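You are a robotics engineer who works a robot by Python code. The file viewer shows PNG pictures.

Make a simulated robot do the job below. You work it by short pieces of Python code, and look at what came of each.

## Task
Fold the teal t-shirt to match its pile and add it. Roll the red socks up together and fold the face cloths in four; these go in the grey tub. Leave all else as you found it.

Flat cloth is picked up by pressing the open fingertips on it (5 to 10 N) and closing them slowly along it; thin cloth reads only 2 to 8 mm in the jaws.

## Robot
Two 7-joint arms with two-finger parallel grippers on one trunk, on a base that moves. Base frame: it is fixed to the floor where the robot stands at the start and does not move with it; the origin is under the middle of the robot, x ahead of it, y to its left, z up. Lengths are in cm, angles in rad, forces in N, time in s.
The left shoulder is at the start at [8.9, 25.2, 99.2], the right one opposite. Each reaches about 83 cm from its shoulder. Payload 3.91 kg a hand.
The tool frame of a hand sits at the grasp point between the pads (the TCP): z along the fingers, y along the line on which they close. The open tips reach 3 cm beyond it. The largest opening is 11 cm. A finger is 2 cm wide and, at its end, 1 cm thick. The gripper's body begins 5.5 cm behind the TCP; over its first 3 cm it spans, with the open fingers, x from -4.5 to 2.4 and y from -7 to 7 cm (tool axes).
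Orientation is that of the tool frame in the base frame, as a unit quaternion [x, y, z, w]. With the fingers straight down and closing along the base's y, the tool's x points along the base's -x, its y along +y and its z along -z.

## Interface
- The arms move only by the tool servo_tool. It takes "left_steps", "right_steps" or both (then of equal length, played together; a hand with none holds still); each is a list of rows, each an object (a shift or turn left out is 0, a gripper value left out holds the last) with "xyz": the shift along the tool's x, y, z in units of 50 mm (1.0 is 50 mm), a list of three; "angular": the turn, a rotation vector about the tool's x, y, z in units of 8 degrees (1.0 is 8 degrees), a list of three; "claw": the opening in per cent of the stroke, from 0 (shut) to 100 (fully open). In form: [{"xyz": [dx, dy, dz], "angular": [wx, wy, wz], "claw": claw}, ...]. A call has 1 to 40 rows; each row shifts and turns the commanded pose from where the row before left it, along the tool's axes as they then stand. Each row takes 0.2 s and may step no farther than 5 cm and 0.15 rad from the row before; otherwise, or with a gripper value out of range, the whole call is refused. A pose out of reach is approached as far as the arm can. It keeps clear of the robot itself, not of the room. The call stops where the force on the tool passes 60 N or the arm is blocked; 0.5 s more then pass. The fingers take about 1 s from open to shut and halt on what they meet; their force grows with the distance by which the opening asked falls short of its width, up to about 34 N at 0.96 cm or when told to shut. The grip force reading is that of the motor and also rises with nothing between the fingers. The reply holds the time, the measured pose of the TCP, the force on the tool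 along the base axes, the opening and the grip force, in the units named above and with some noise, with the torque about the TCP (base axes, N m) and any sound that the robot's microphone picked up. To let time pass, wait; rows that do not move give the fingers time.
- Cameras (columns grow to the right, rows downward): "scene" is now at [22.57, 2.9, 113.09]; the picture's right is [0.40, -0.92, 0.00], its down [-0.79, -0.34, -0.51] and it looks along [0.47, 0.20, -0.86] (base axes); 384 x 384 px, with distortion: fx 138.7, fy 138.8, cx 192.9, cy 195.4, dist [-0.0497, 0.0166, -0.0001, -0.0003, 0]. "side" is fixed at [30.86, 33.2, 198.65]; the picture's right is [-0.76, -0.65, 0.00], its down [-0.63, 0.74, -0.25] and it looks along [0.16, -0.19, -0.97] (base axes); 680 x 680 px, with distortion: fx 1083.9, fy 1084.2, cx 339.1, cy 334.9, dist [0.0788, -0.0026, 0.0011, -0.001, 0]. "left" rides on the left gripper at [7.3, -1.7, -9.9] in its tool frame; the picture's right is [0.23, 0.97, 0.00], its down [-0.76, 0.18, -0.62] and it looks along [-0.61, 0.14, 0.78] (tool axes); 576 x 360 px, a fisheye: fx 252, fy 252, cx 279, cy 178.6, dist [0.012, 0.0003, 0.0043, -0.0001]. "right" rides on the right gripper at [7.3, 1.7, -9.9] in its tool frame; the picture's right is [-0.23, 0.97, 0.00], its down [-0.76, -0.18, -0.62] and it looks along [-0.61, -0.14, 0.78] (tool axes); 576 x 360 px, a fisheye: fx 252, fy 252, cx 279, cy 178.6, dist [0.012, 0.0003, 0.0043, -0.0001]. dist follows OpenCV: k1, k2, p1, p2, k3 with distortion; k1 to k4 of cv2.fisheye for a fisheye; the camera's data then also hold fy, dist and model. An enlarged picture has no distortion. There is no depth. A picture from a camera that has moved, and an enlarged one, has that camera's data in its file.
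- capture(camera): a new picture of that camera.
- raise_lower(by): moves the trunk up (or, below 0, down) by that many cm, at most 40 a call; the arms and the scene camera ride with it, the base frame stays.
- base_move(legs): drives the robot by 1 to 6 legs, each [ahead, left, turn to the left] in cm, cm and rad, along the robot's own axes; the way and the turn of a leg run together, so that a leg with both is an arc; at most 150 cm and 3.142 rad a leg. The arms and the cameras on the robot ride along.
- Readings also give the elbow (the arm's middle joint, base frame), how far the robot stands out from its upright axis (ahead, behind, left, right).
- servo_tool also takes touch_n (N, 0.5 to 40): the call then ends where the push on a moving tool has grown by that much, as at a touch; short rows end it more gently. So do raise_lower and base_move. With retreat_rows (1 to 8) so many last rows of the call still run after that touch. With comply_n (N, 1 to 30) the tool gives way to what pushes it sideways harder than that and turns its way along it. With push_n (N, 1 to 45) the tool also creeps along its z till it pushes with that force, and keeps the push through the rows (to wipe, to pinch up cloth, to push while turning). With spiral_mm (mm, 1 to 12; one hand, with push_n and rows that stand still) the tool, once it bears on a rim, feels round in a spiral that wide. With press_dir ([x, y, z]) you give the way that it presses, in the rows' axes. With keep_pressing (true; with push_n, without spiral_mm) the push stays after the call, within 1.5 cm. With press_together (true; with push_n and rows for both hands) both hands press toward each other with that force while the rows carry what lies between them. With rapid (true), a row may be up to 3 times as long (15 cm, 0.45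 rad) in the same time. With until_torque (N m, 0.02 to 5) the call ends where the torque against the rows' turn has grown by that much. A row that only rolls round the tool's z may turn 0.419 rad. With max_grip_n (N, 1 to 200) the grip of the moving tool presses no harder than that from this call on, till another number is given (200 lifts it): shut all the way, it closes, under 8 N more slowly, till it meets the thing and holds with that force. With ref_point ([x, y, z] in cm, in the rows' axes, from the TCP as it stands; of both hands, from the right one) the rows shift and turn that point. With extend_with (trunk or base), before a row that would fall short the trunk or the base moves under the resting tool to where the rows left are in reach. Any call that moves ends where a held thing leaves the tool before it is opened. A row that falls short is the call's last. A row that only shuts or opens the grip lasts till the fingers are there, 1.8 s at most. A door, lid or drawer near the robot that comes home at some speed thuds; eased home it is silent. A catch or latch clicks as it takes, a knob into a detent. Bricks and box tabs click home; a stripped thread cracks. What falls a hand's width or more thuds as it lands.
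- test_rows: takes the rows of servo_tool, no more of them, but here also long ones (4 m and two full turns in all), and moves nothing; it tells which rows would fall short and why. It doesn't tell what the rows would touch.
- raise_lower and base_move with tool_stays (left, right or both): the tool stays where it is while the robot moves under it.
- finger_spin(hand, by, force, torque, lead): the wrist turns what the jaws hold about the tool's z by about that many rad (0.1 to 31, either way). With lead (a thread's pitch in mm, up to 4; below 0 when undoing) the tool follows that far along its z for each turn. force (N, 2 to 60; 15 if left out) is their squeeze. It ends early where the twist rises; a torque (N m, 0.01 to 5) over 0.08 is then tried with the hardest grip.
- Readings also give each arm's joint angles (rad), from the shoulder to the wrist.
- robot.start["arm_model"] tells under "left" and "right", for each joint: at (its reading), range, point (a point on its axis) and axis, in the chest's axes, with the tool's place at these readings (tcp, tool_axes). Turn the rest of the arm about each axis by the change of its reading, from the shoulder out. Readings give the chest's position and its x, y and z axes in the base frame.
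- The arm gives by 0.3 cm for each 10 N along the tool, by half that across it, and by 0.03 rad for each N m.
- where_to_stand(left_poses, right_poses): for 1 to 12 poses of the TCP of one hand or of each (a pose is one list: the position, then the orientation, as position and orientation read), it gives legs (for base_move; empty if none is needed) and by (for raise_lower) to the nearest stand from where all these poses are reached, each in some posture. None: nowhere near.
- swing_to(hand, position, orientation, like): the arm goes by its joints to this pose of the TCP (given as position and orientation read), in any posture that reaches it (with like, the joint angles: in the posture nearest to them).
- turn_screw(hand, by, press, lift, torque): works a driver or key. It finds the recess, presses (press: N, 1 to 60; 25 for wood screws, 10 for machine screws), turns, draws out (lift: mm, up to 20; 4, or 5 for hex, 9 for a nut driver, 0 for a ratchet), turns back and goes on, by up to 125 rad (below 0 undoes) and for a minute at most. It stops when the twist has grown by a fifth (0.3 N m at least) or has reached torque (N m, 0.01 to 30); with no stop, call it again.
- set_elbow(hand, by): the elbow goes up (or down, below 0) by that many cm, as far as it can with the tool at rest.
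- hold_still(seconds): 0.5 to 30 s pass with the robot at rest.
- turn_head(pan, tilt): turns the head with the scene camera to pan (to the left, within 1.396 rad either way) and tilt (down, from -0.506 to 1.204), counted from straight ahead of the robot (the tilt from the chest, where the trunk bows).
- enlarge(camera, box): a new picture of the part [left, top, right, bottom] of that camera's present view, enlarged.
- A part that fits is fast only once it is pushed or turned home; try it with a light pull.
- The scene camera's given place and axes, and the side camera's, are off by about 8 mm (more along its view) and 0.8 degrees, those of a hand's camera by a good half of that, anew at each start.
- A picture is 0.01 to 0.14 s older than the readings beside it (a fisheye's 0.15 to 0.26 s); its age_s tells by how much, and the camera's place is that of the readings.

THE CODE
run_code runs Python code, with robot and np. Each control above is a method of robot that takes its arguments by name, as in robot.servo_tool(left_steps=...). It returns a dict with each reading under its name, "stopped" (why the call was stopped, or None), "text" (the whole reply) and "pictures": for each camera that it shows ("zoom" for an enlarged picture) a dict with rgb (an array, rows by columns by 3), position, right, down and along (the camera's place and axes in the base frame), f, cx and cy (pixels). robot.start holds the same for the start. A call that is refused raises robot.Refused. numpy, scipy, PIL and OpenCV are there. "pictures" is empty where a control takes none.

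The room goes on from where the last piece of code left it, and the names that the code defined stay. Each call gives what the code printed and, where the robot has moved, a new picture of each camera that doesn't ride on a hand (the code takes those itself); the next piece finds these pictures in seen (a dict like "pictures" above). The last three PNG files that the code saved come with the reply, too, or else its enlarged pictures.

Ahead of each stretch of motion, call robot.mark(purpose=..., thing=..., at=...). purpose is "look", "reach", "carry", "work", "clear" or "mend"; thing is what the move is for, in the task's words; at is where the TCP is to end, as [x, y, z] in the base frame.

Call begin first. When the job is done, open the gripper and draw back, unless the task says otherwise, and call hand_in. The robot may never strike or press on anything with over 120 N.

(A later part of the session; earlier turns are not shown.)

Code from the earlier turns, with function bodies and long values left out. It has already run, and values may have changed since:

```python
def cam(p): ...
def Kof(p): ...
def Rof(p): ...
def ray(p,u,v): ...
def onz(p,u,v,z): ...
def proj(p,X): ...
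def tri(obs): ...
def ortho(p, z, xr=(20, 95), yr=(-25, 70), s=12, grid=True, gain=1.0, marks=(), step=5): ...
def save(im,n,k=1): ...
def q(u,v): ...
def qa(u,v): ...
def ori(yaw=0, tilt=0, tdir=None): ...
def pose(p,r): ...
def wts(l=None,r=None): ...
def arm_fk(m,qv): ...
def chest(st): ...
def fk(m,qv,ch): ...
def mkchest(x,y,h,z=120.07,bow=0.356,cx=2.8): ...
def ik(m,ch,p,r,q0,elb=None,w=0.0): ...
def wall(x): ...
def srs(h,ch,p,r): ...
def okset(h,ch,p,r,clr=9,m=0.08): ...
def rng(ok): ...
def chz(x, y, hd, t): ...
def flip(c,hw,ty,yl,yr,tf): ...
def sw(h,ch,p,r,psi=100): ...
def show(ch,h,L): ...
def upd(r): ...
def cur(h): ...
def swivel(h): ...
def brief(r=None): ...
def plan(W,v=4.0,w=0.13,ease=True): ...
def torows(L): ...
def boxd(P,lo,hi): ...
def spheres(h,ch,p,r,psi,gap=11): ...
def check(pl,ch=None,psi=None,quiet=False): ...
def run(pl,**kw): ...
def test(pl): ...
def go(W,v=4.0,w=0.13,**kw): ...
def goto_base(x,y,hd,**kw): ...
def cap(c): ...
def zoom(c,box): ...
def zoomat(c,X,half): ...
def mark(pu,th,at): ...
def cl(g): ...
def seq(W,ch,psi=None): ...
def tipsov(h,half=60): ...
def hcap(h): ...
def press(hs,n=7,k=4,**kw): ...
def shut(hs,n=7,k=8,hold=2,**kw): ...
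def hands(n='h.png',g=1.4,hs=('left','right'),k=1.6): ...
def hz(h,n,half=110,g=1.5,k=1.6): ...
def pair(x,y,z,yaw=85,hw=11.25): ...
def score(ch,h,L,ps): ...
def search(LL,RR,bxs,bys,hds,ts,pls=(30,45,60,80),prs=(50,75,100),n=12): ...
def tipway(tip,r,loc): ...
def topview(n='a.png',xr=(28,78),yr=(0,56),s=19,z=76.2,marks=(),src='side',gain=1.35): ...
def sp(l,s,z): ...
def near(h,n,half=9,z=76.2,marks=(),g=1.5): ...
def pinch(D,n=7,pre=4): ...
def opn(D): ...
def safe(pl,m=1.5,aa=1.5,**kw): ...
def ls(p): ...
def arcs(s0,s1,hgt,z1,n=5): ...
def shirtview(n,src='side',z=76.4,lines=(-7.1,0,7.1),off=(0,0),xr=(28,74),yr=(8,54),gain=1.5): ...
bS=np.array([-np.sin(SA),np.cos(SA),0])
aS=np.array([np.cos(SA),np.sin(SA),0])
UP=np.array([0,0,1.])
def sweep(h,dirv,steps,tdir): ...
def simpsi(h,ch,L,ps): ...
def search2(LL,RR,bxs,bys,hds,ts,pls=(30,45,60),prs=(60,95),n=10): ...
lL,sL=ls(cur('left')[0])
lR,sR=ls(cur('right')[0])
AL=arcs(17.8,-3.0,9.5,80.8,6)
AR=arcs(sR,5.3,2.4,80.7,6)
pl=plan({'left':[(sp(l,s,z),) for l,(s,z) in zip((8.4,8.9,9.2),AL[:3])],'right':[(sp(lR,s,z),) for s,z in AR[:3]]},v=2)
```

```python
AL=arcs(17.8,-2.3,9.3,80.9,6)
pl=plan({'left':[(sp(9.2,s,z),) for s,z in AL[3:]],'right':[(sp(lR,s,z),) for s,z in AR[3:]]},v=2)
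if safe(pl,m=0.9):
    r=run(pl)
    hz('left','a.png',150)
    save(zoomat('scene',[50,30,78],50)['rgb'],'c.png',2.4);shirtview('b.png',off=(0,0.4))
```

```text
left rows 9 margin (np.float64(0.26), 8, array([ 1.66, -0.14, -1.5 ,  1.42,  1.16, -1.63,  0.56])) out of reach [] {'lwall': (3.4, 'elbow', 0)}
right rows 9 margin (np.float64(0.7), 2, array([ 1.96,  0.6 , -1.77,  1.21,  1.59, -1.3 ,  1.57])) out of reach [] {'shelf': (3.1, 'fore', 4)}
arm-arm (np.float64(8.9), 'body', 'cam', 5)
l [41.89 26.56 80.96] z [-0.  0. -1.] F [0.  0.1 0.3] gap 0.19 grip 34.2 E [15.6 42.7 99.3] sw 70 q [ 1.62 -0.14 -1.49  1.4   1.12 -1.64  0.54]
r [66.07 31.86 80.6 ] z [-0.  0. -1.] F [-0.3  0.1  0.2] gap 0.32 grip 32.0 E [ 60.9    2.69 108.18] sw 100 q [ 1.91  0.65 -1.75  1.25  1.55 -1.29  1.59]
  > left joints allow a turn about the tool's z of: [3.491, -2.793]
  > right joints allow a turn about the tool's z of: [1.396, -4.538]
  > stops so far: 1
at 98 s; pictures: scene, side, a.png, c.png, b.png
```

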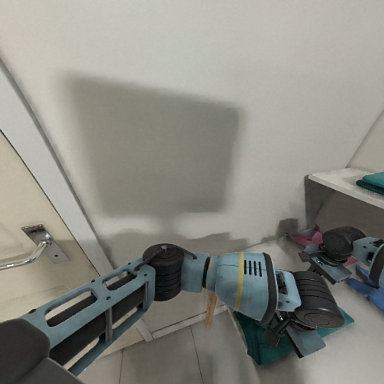

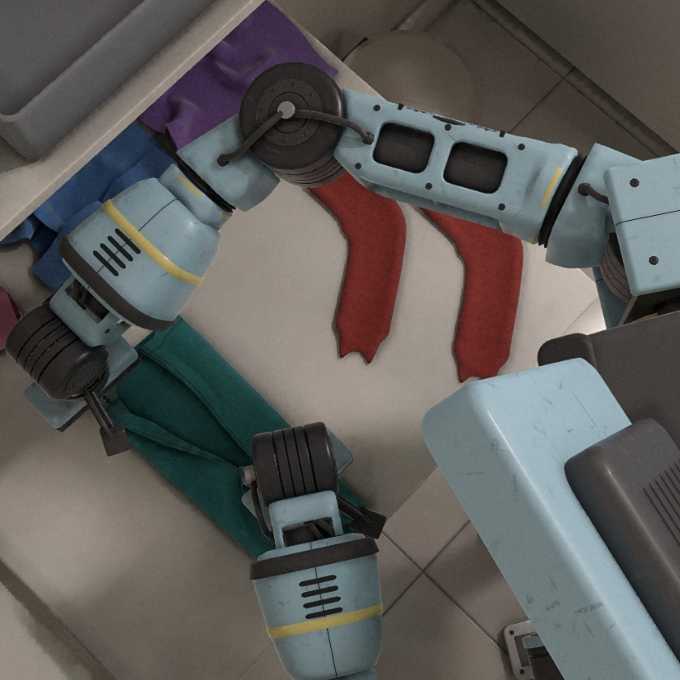

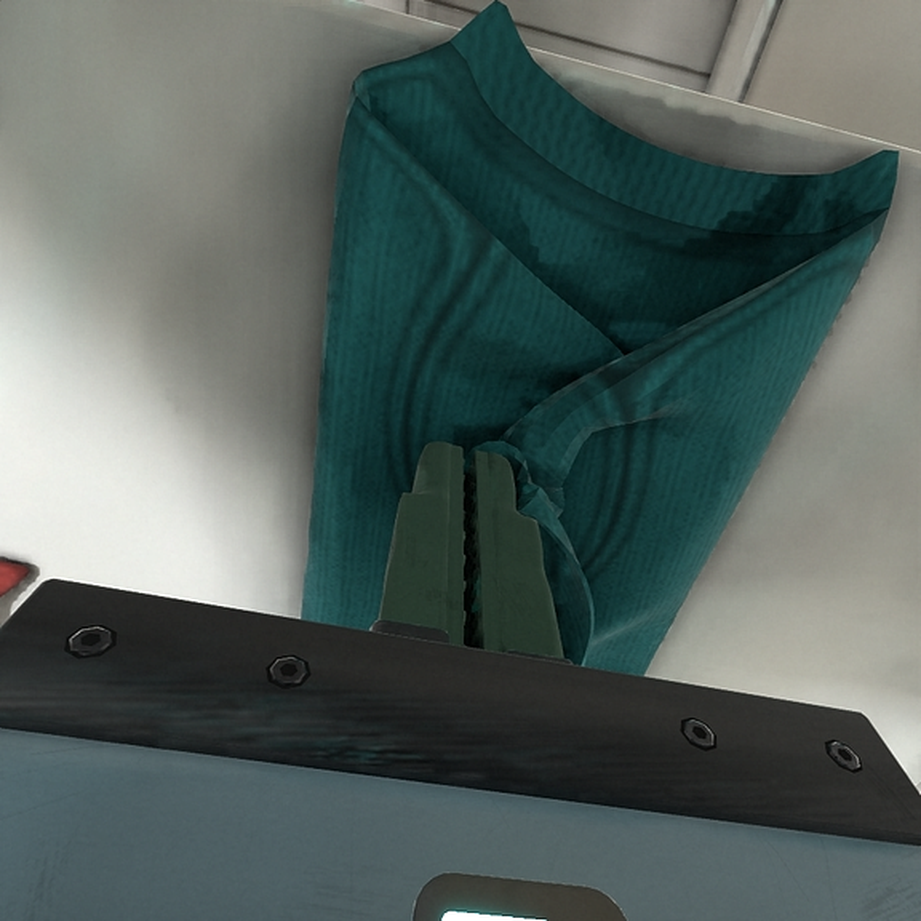

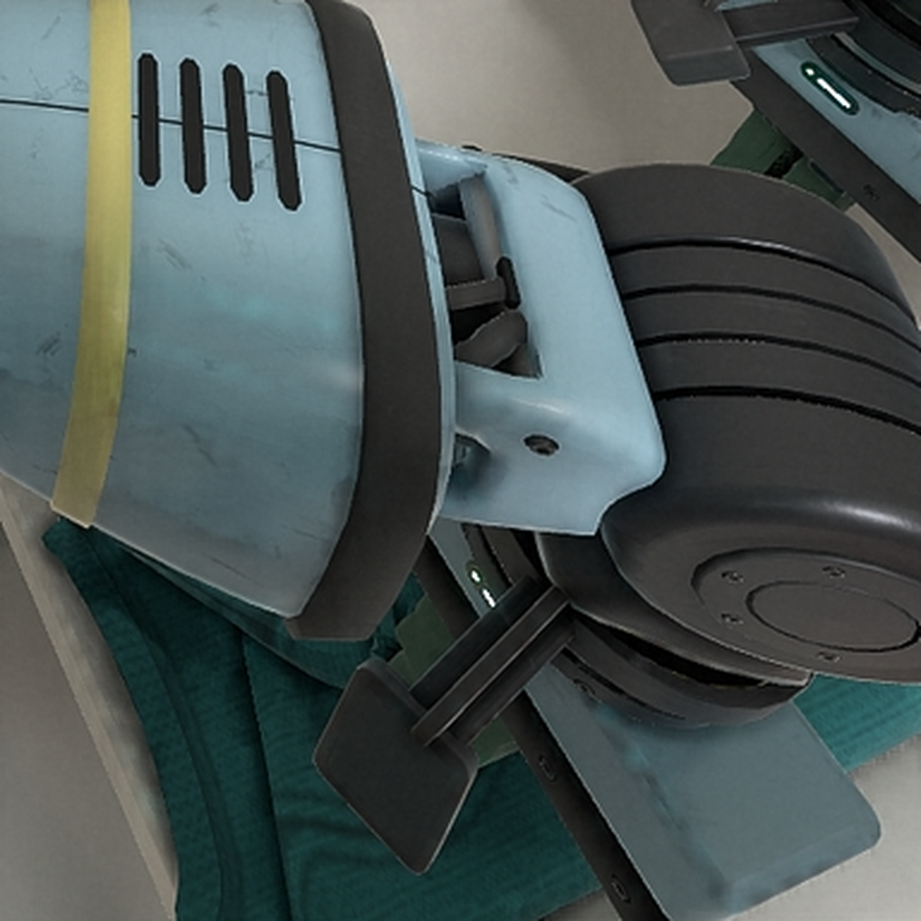

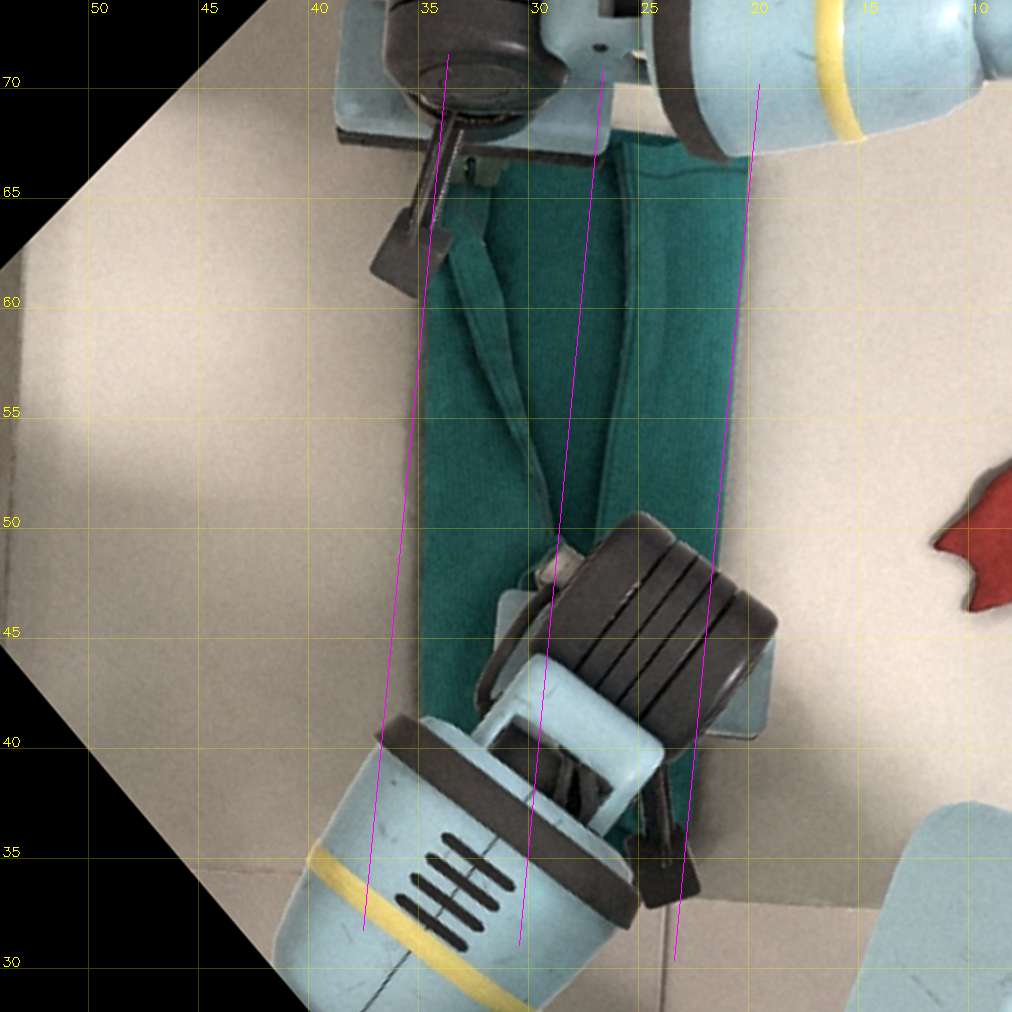

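```python
pl=plan({'left':[(sp(8.8,1,84.5),),(sp(8,8.5,85.8),),(sp(7.8,9.5,85),),(sp(7.6,5,84.6),),(sp(7.6,1.5,81.2),)]},v=2)
if safe(pl,m=0.9):
    mark('mend','teal t-shirt',sp(7.6,1.5,81.2));r=run(pl)
    hz('left','a.png',150);shirtview('b.png',off=(0,0.4));shirtview('c.png','left',off=(-.6,0),xr=(28,58),yr=(12,46),gain=1.8)
```

```text
left rows 13 margin (np.float64(0.26), 0, array([ 1.64, -0.14, -1.51,  1.4 ,  1.15, -1.62,  0.55])) out of reach [] {'lwall': (2.6, 'elbow', 8)}
arm-arm (np.float64(9.0), 'body', 'cam', 3)
l [40.77 30.64 81.16] z [ 0.  0. -1.] F [0.1 0.4 0.3] gap 0.19 grip 34.1 E [13.6  45.19 99.19] sw 70 q [ 1.63 -0.05 -1.46  1.45  1.13 -1.64  0.49]
r [66.07 31.87 80.63] z [-0.  0. -1.] F [-0.2  0.3  0. ] gap 0.32 grip 32.9 E [ 60.9    2.69 108.18] sw 100 q [ 1.92  0.65 -1.75  1.25  1.55 -1.29  1.59]
  > left joints allow a turn about the tool's z of: [3.491, -2.793]
  > stops so far: 1
at 101 s; pictures: scene, side, a.png, b.png, c.png
```

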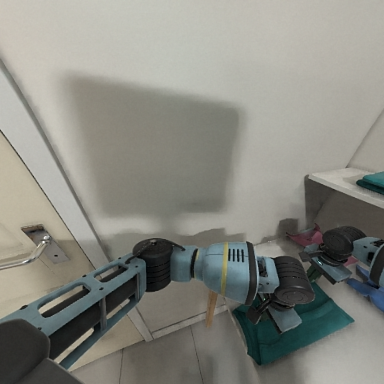

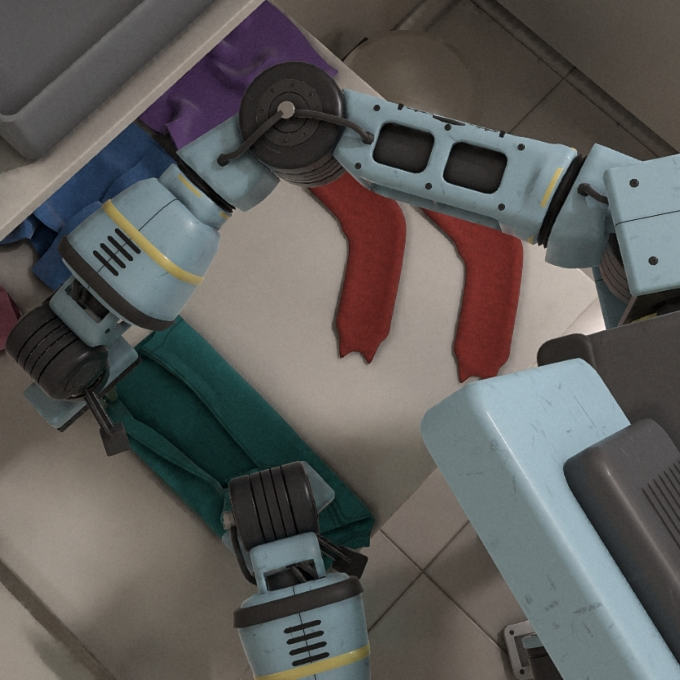

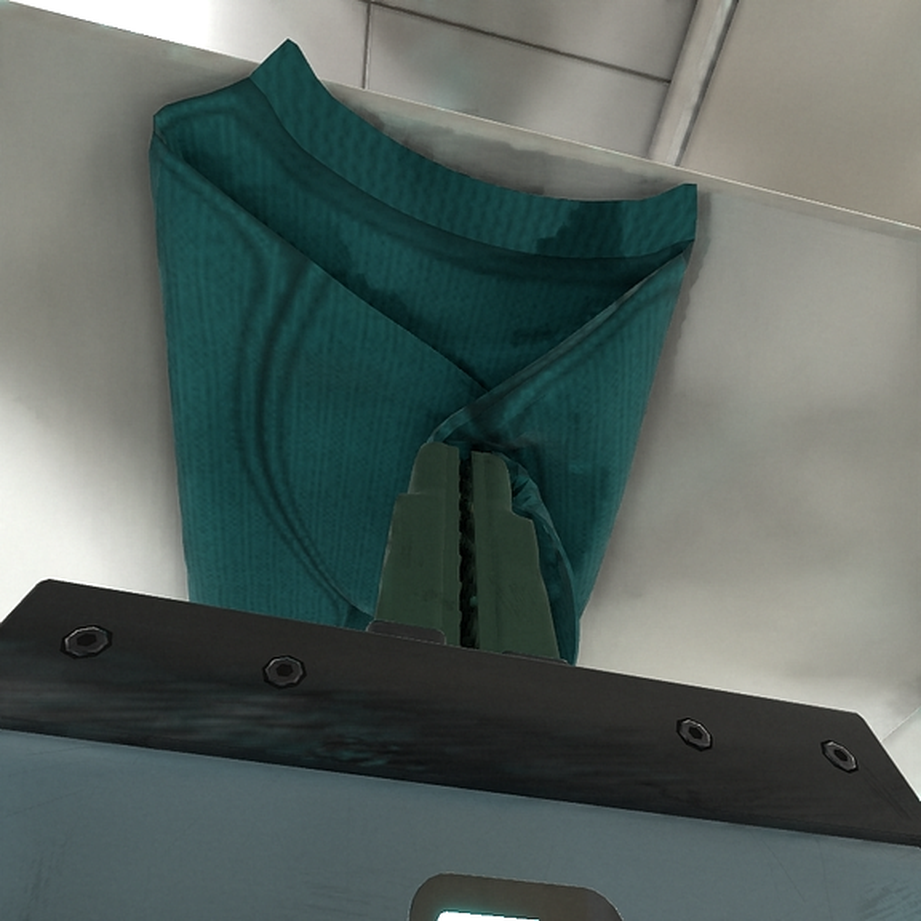

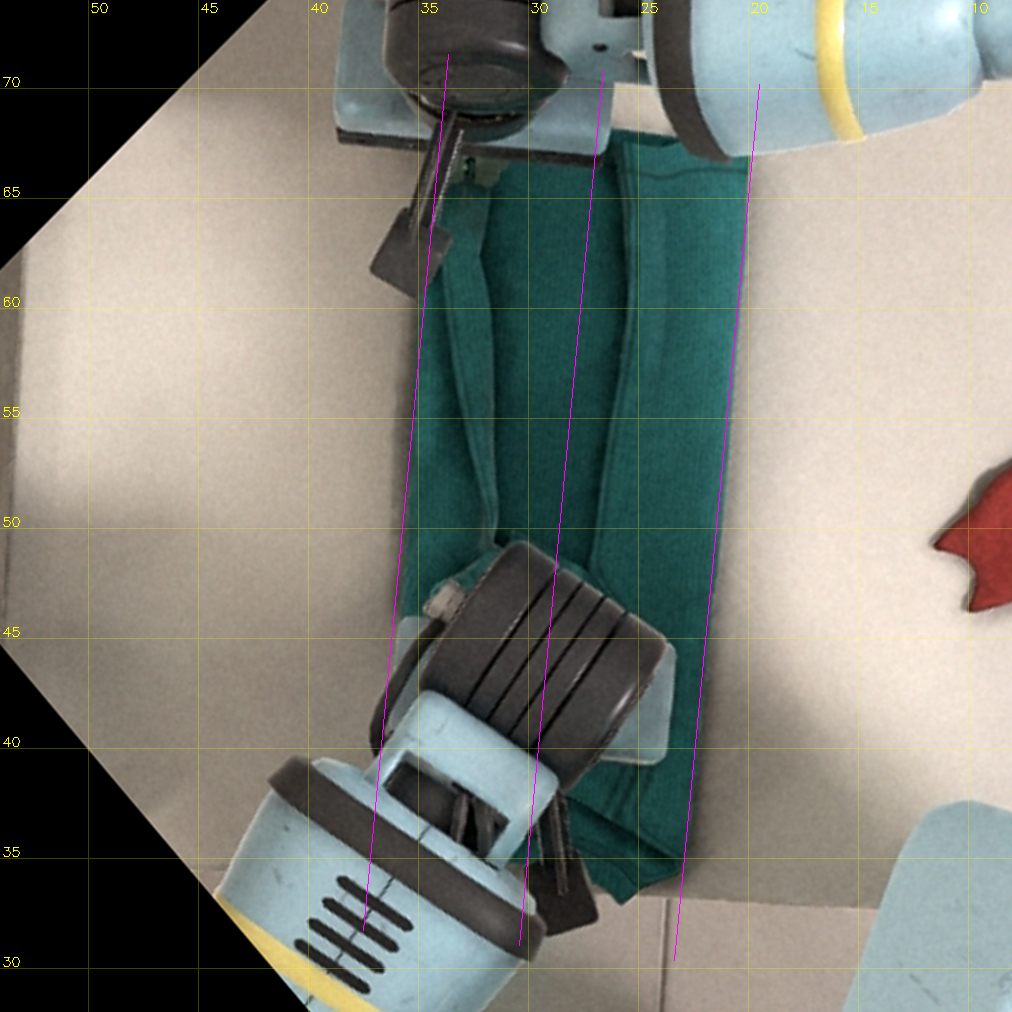

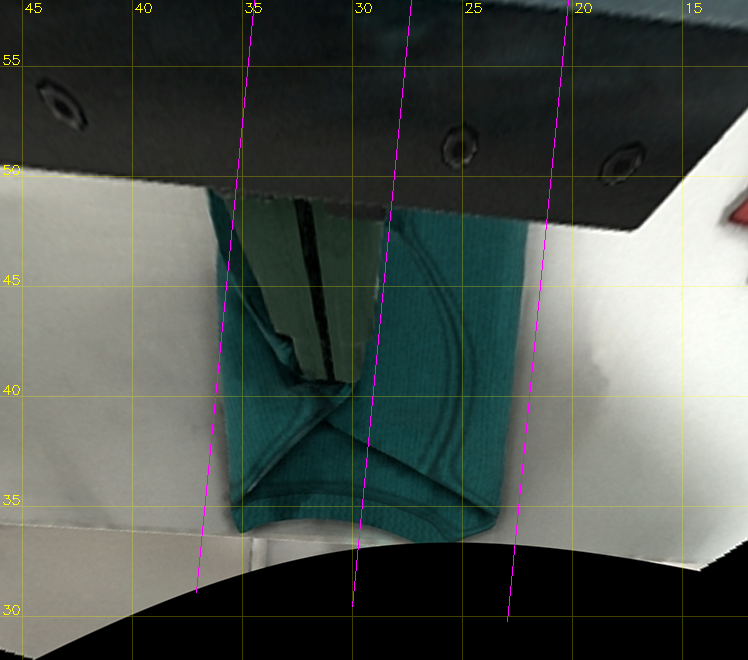

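```python
pL,pR=cur('left')[0],cur('right')[0]
mark('work','teal t-shirt',pR-bS*.8)
r=go({'left':[(pL+.3*UP,)],'right':[(pR-bS*.8,)]},v=0.7)
r=opn({'left':4.4,'right':4.4});brief(r)
hz('left','a.png',130);hz('right','b.png',130)
save(zoomat('scene',[50,30,78],50)['rgb'],'c.png',2.4)
```

```text
l [40.79 30.64 81.47] z [ 0.  0. -1.] F [0.1 0.4 0.1] gap 0.19 grip 33.6 E [13.7  45.3  99.41] sw 70 q [ 1.63 -0.05 -1.45  1.45  1.13 -1.65  0.49]
r [66.04 31.08 80.63] z [-0.  0. -1.] F [0.  0.2 0.2] gap 0.32 grip 32.1 E [ 61.2    1.78 108.3 ] sw 100 q [ 1.92  0.67 -1.75  1.29  1.54 -1.29  1.6 ]
  > left joints allow a turn about the tool's z of: [3.491, -2.793]
  > right joints allow a turn about the tool's z of: [1.396, -4.538]
  > stops so far: 1
l [40.79 30.65 81.48] z [ 0.  0. -1.] F [0.  0.1 0.1] gap 4.4 grip 0.0 E [13.7  45.3  99.41] sw 70 q [ 1.63 -0.05 -1.45  1.45  1.13 -1.65  0.49]
r [66.04 31.08 80.63] z [-0.  0. -1.] F [-0.2  0.4  0.1] gap 4.4 grip 0.0 E [ 61.21   1.91 108.2 ] sw 100 q [ 1.92  0.67 -1.75  1.29  1.54 -1.29  1.6 ]
  > left joints allow a turn about the tool's z of: [3.491, -2.793]
  > right joints allow a turn about the tool's z of: [1.396, -4.538]
  > stops so far: 1
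at 103 s; pictures: scene, side, a.png, b.png, c.png
```

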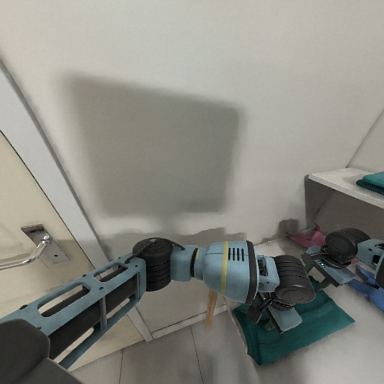

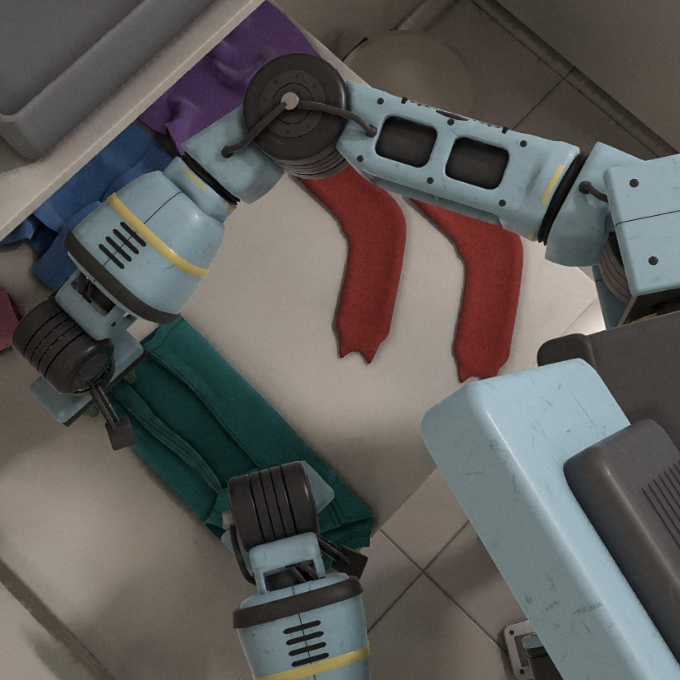

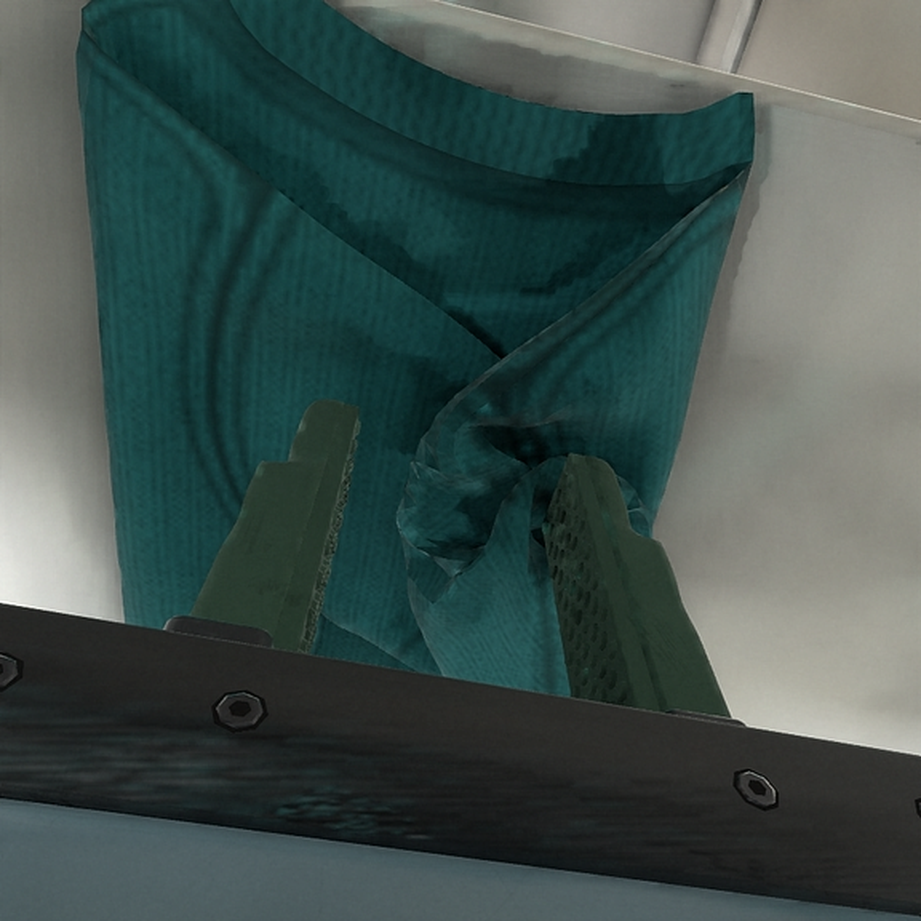

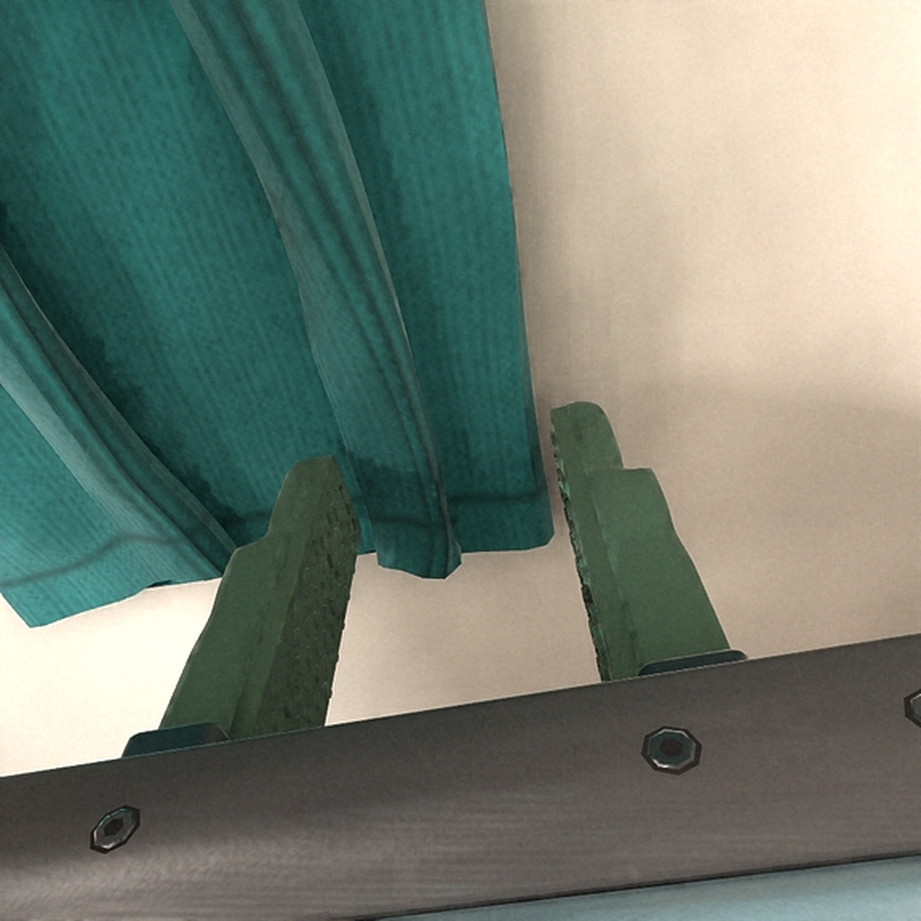

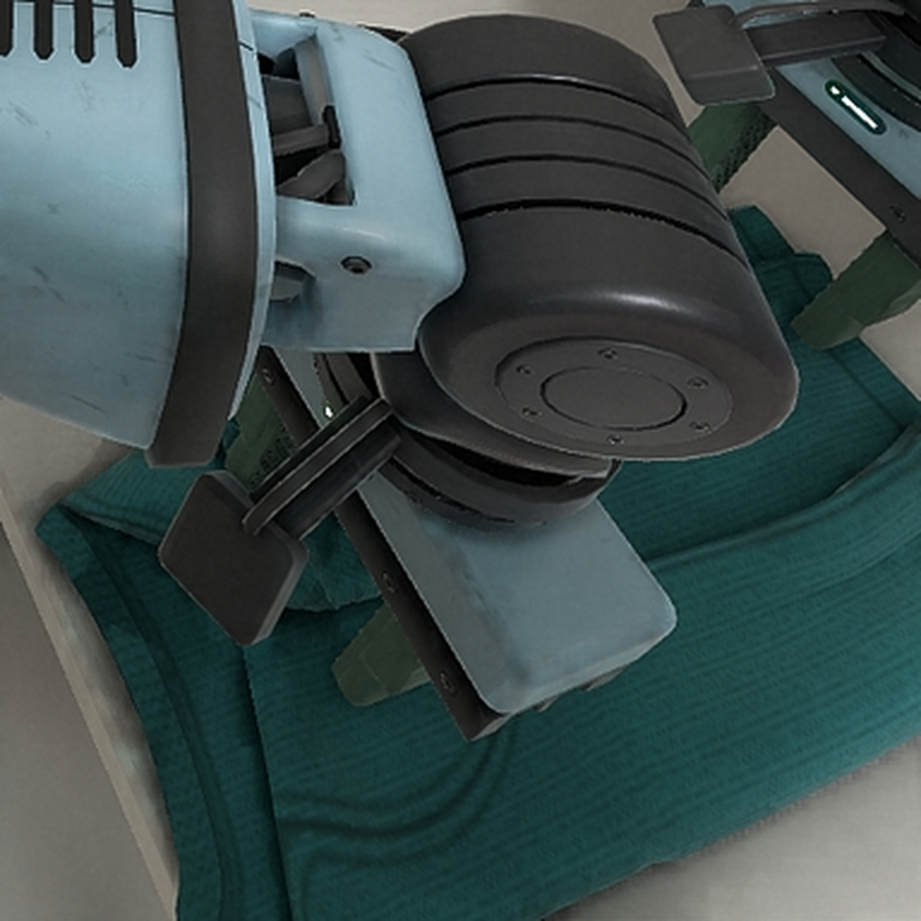

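```python
pL=cur('left')[0]
pl=plan({'left':[(pL+2.5*UP,),(pL+5*UP+aS*1.5,),(pL+6.5*UP+aS*3,)],'right':sweep('right',-bS,[(2.5,0,0),(5.5,0,0),(6.5,3,0)],84.5)},v=[1.2,1.5,2.5])
if safe(pl,m=0.9):
    mark('clear','teal t-shirt',pl['right'][-1][0]);r=run(pl)
    hz('left','a.png',130,g=2);hz('right','b.png',170);shirtview('c.png','left',off=(-.6,0),xr=(28,58),yr=(12,46),gain=2)
```

```text
left rows 7 margin (np.float64(0.27), 7, array([ 1.76, -0.13, -1.39,  1.36,  1.23, -1.71,  0.47])) out of reach [] {'lwall': (4.7, 'elbow', 3)}
right rows 7 margin (np.float64(0.7), 7, array([ 2.01,  0.89, -1.8 ,  1.58,  1.54, -1.31,  1.67])) out of reach [] {'shelf': (1.9, 'fore', 7), 'tub': (5.5, 'elbow', 7)}
arm-arm (np.float64(7.5), 'body', 'cam', 7)
l [43.76 30.31 87.94] z [ 0.  0. -1.] F [-0.2  0.2 -0.1] gap 4.4 grip 0.0 E [ 16.39  44.1  103.31] sw 70 q [ 1.75 -0.13 -1.38  1.36  1.22 -1.72  0.46]
r [65.38 24.59 83.68] z [-0.  0. -1.] F [-0.2  0.   0.1] gap 4.4 grip 0.0 E [ 62.59  -5.2  110.41] sw 100 q [ 1.98  0.89 -1.76  1.58  1.52 -1.32  1.67]
  > left joints allow a turn about the tool's z of: [3.491, -2.618]
  > right joints allow a turn about the tool's z of: [1.222, -4.538]
  > stops so far: 1
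at 105 s; pictures: scene, side, a.png, b.png, c.png
```

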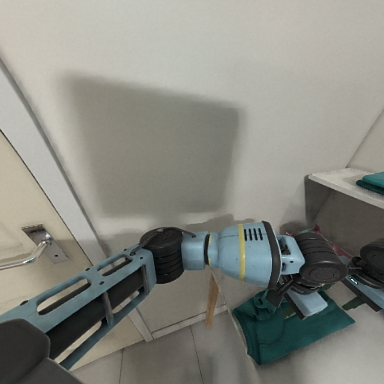

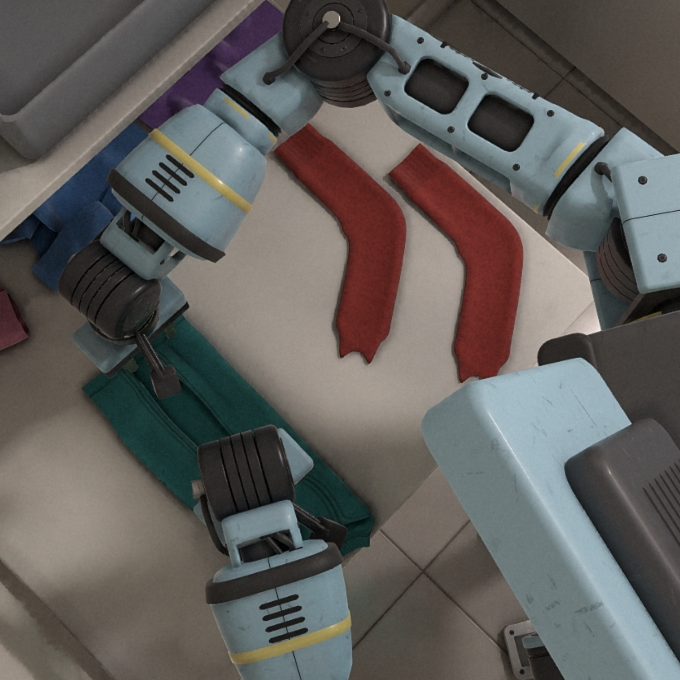

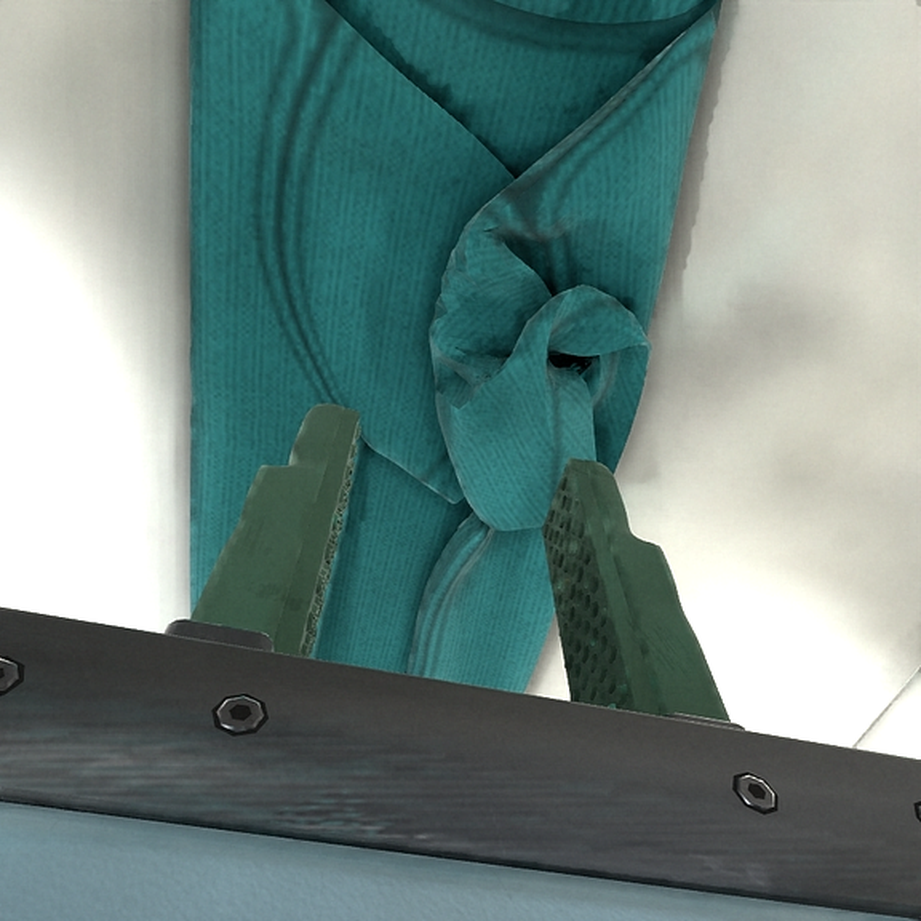

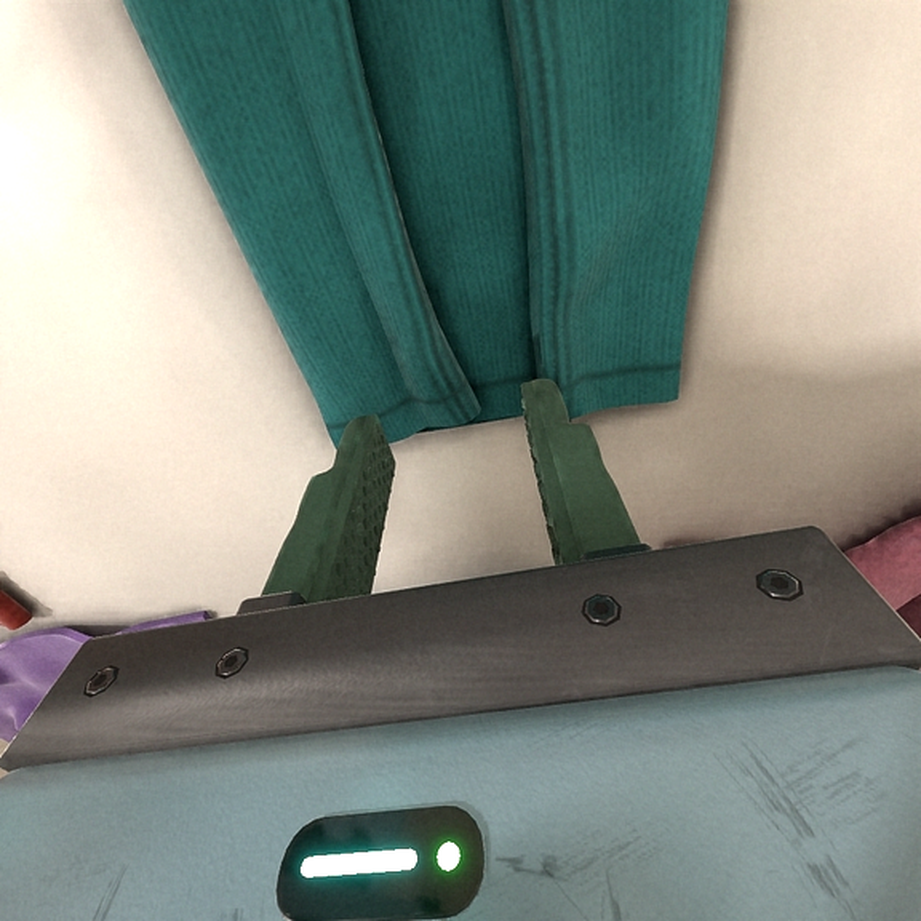

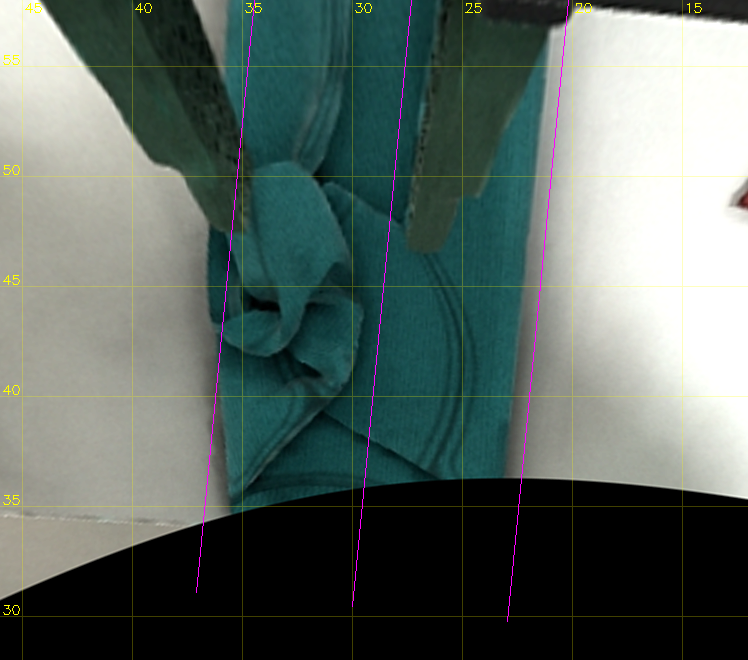

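```python
PLa=hcap('left')
pl=plan({'left':[((44.8,34.6,84),None,cl(6)),((44.9,34.8,80.3),),((44.5,31,80.3),),((44.0,25.5,80.3),),((43.7,22,80.6),),((44,23,86.5),)]},v=[3,1.5,1.3,1.3,1.5,2.5])
if safe(pl,m=0.9):
    mark('mend','teal t-shirt',[44,23,86.5]);r=run(pl)
    hz('left','a.png',160,g=2);shirtview('c.png','left',off=(-.6,0),xr=(28,58),yr=(12,46),gain=2)
```

```text
left rows 18 margin (np.float64(0.13), 16, array([ 1.66, -0.27, -1.53,  1.31,  1.16, -1.62,  0.59])) out of reach [] {'lwall': (5.8, 'elbow', 2)}
arm-arm (np.float64(6.0), 'wrist', 'cam', 10)
l [43.96 23.07 86.48] z [-0.  0. -1.] F [ 0.3  0.4 -0.5] gap 6.02 grip 0.1 E [ 18.49  40.1  101.99] sw 65 q [ 1.69 -0.26 -1.42  1.35  1.17 -1.72  0.58]
r [65.37 24.63 83.61] z [-0.01  0.   -1.  ] F [0.2 0.1 0.1] gap 4.4 grip 0.1 E [ 62.59  -5.11 110.42] sw 100 q [ 1.98  0.89 -1.76  1.58  1.52 -1.32  1.67]
  > left joints allow a turn about the tool's z of: [3.491, -1.571]
  > stops so far: 1
at 109 s; pictures: scene, side, a.png, c.png
```

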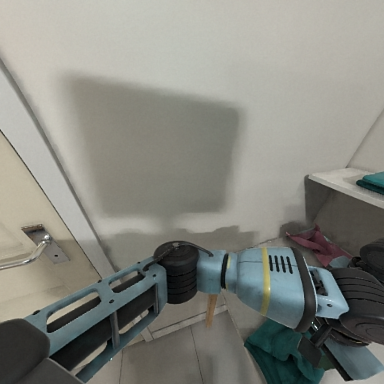

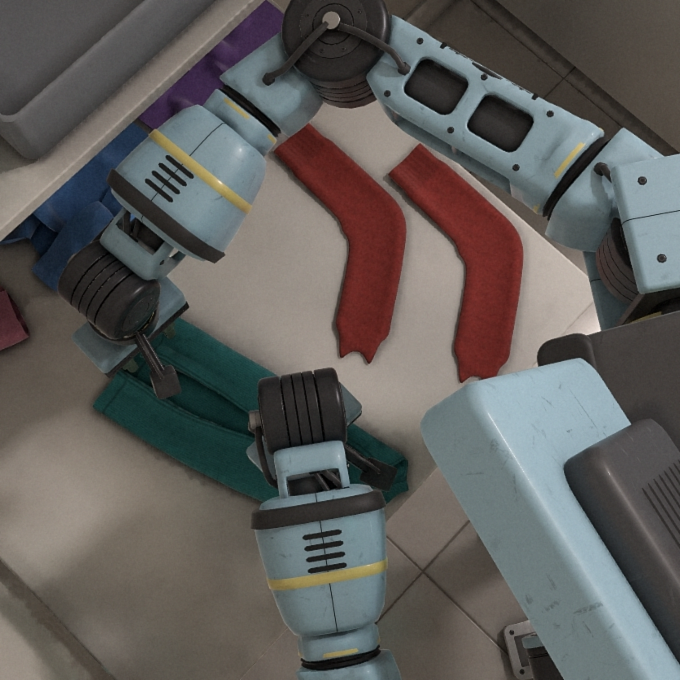

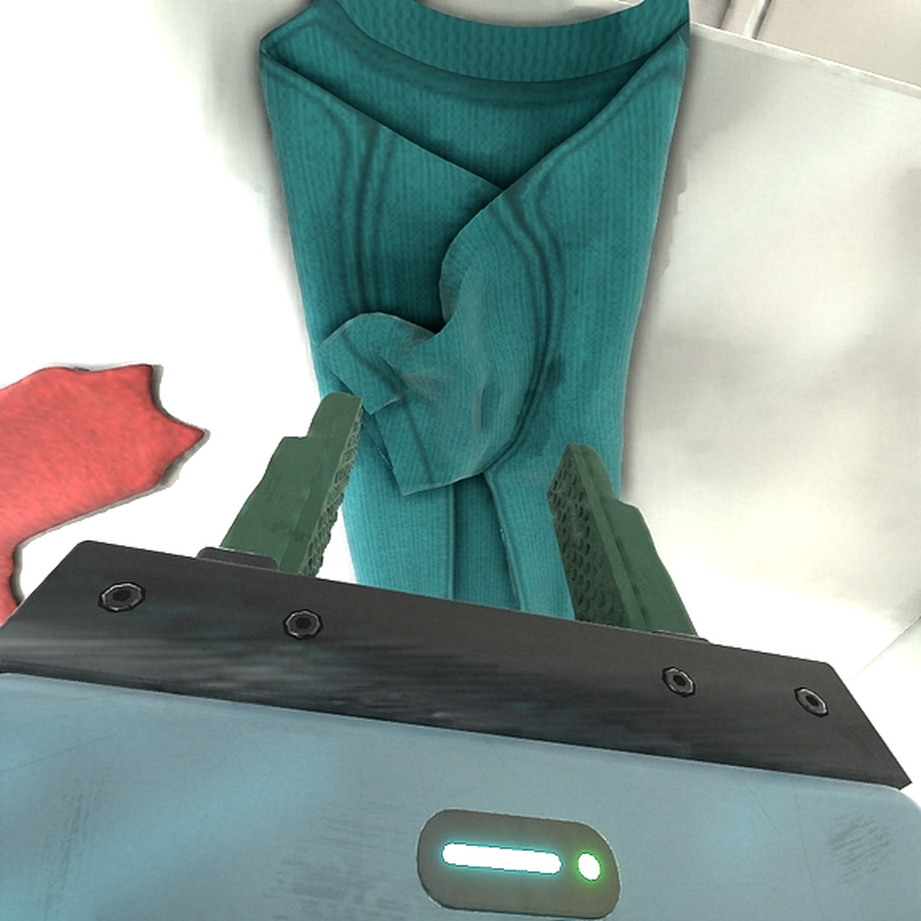

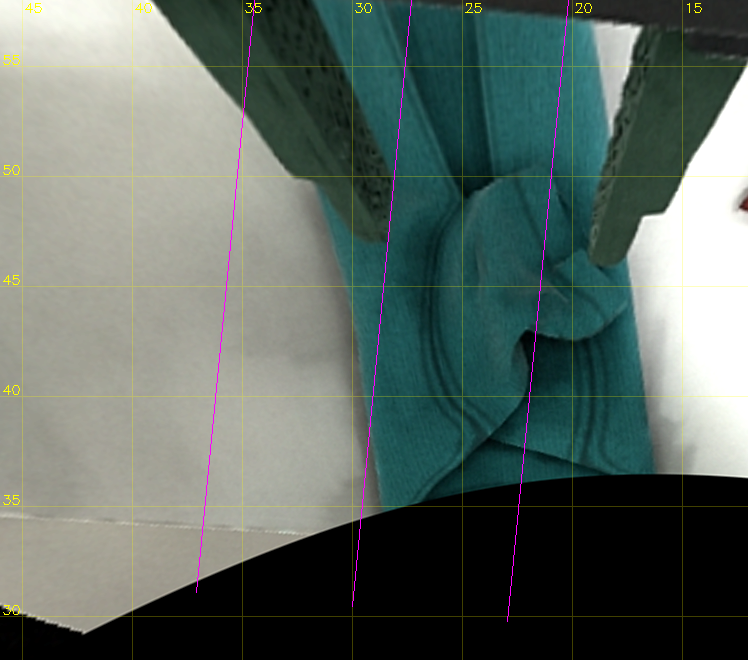

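```python
pl=plan({'left':[((45,33,88),),((46,43,87),)]},v=4)
if safe(pl,m=0.9):
    mark('clear','teal t-shirt',[46,43,87]);r=run(pl)
    topview('a.png',xr=(28,74),yr=(6,46),s=22,z=76.4,gain=1.6);topview('b.png',xr=(28,74),yr=(6,46),s=22,z=76.4,src='scene',gain=1.6)
    save(zoomat('scene',[45,24,78],36)['rgb'],'c.png',2.4)
```

```text
left rows 7 margin (np.float64(0.13), 0, array([ 1.67, -0.27, -1.4 ,  1.35,  1.15, -1.74,  0.58])) out of reach [] {'lwall': (4.9, 'elbow', 7)}
arm-arm (np.float64(6.1), 'body', 'cam', 0)
l [45.98 43.   87.05] z [ 0. -0. -1.] F [ 0.  -0.1 -0.1] gap 6.02 grip 0.0 E [ 15.29  46.19 104.69] sw 70 q [ 1.79 -0.07 -1.34  1.04  1.22 -1.65  0.1 ]
r [65.36 24.63 83.65] z [-0.  0. -1.] F [-0.2  0.1  0.2] gap 4.4 grip 0.0 E [ 62.58  -5.11 110.3 ] sw 100 q [ 1.98  0.89 -1.76  1.58  1.52 -1.32  1.67]
  > left joints allow a turn about the tool's z of: [3.142, -3.142]
  > stops so far: 1
at 111 s; pictures: scene, side, a.png, b.png, c.png
```

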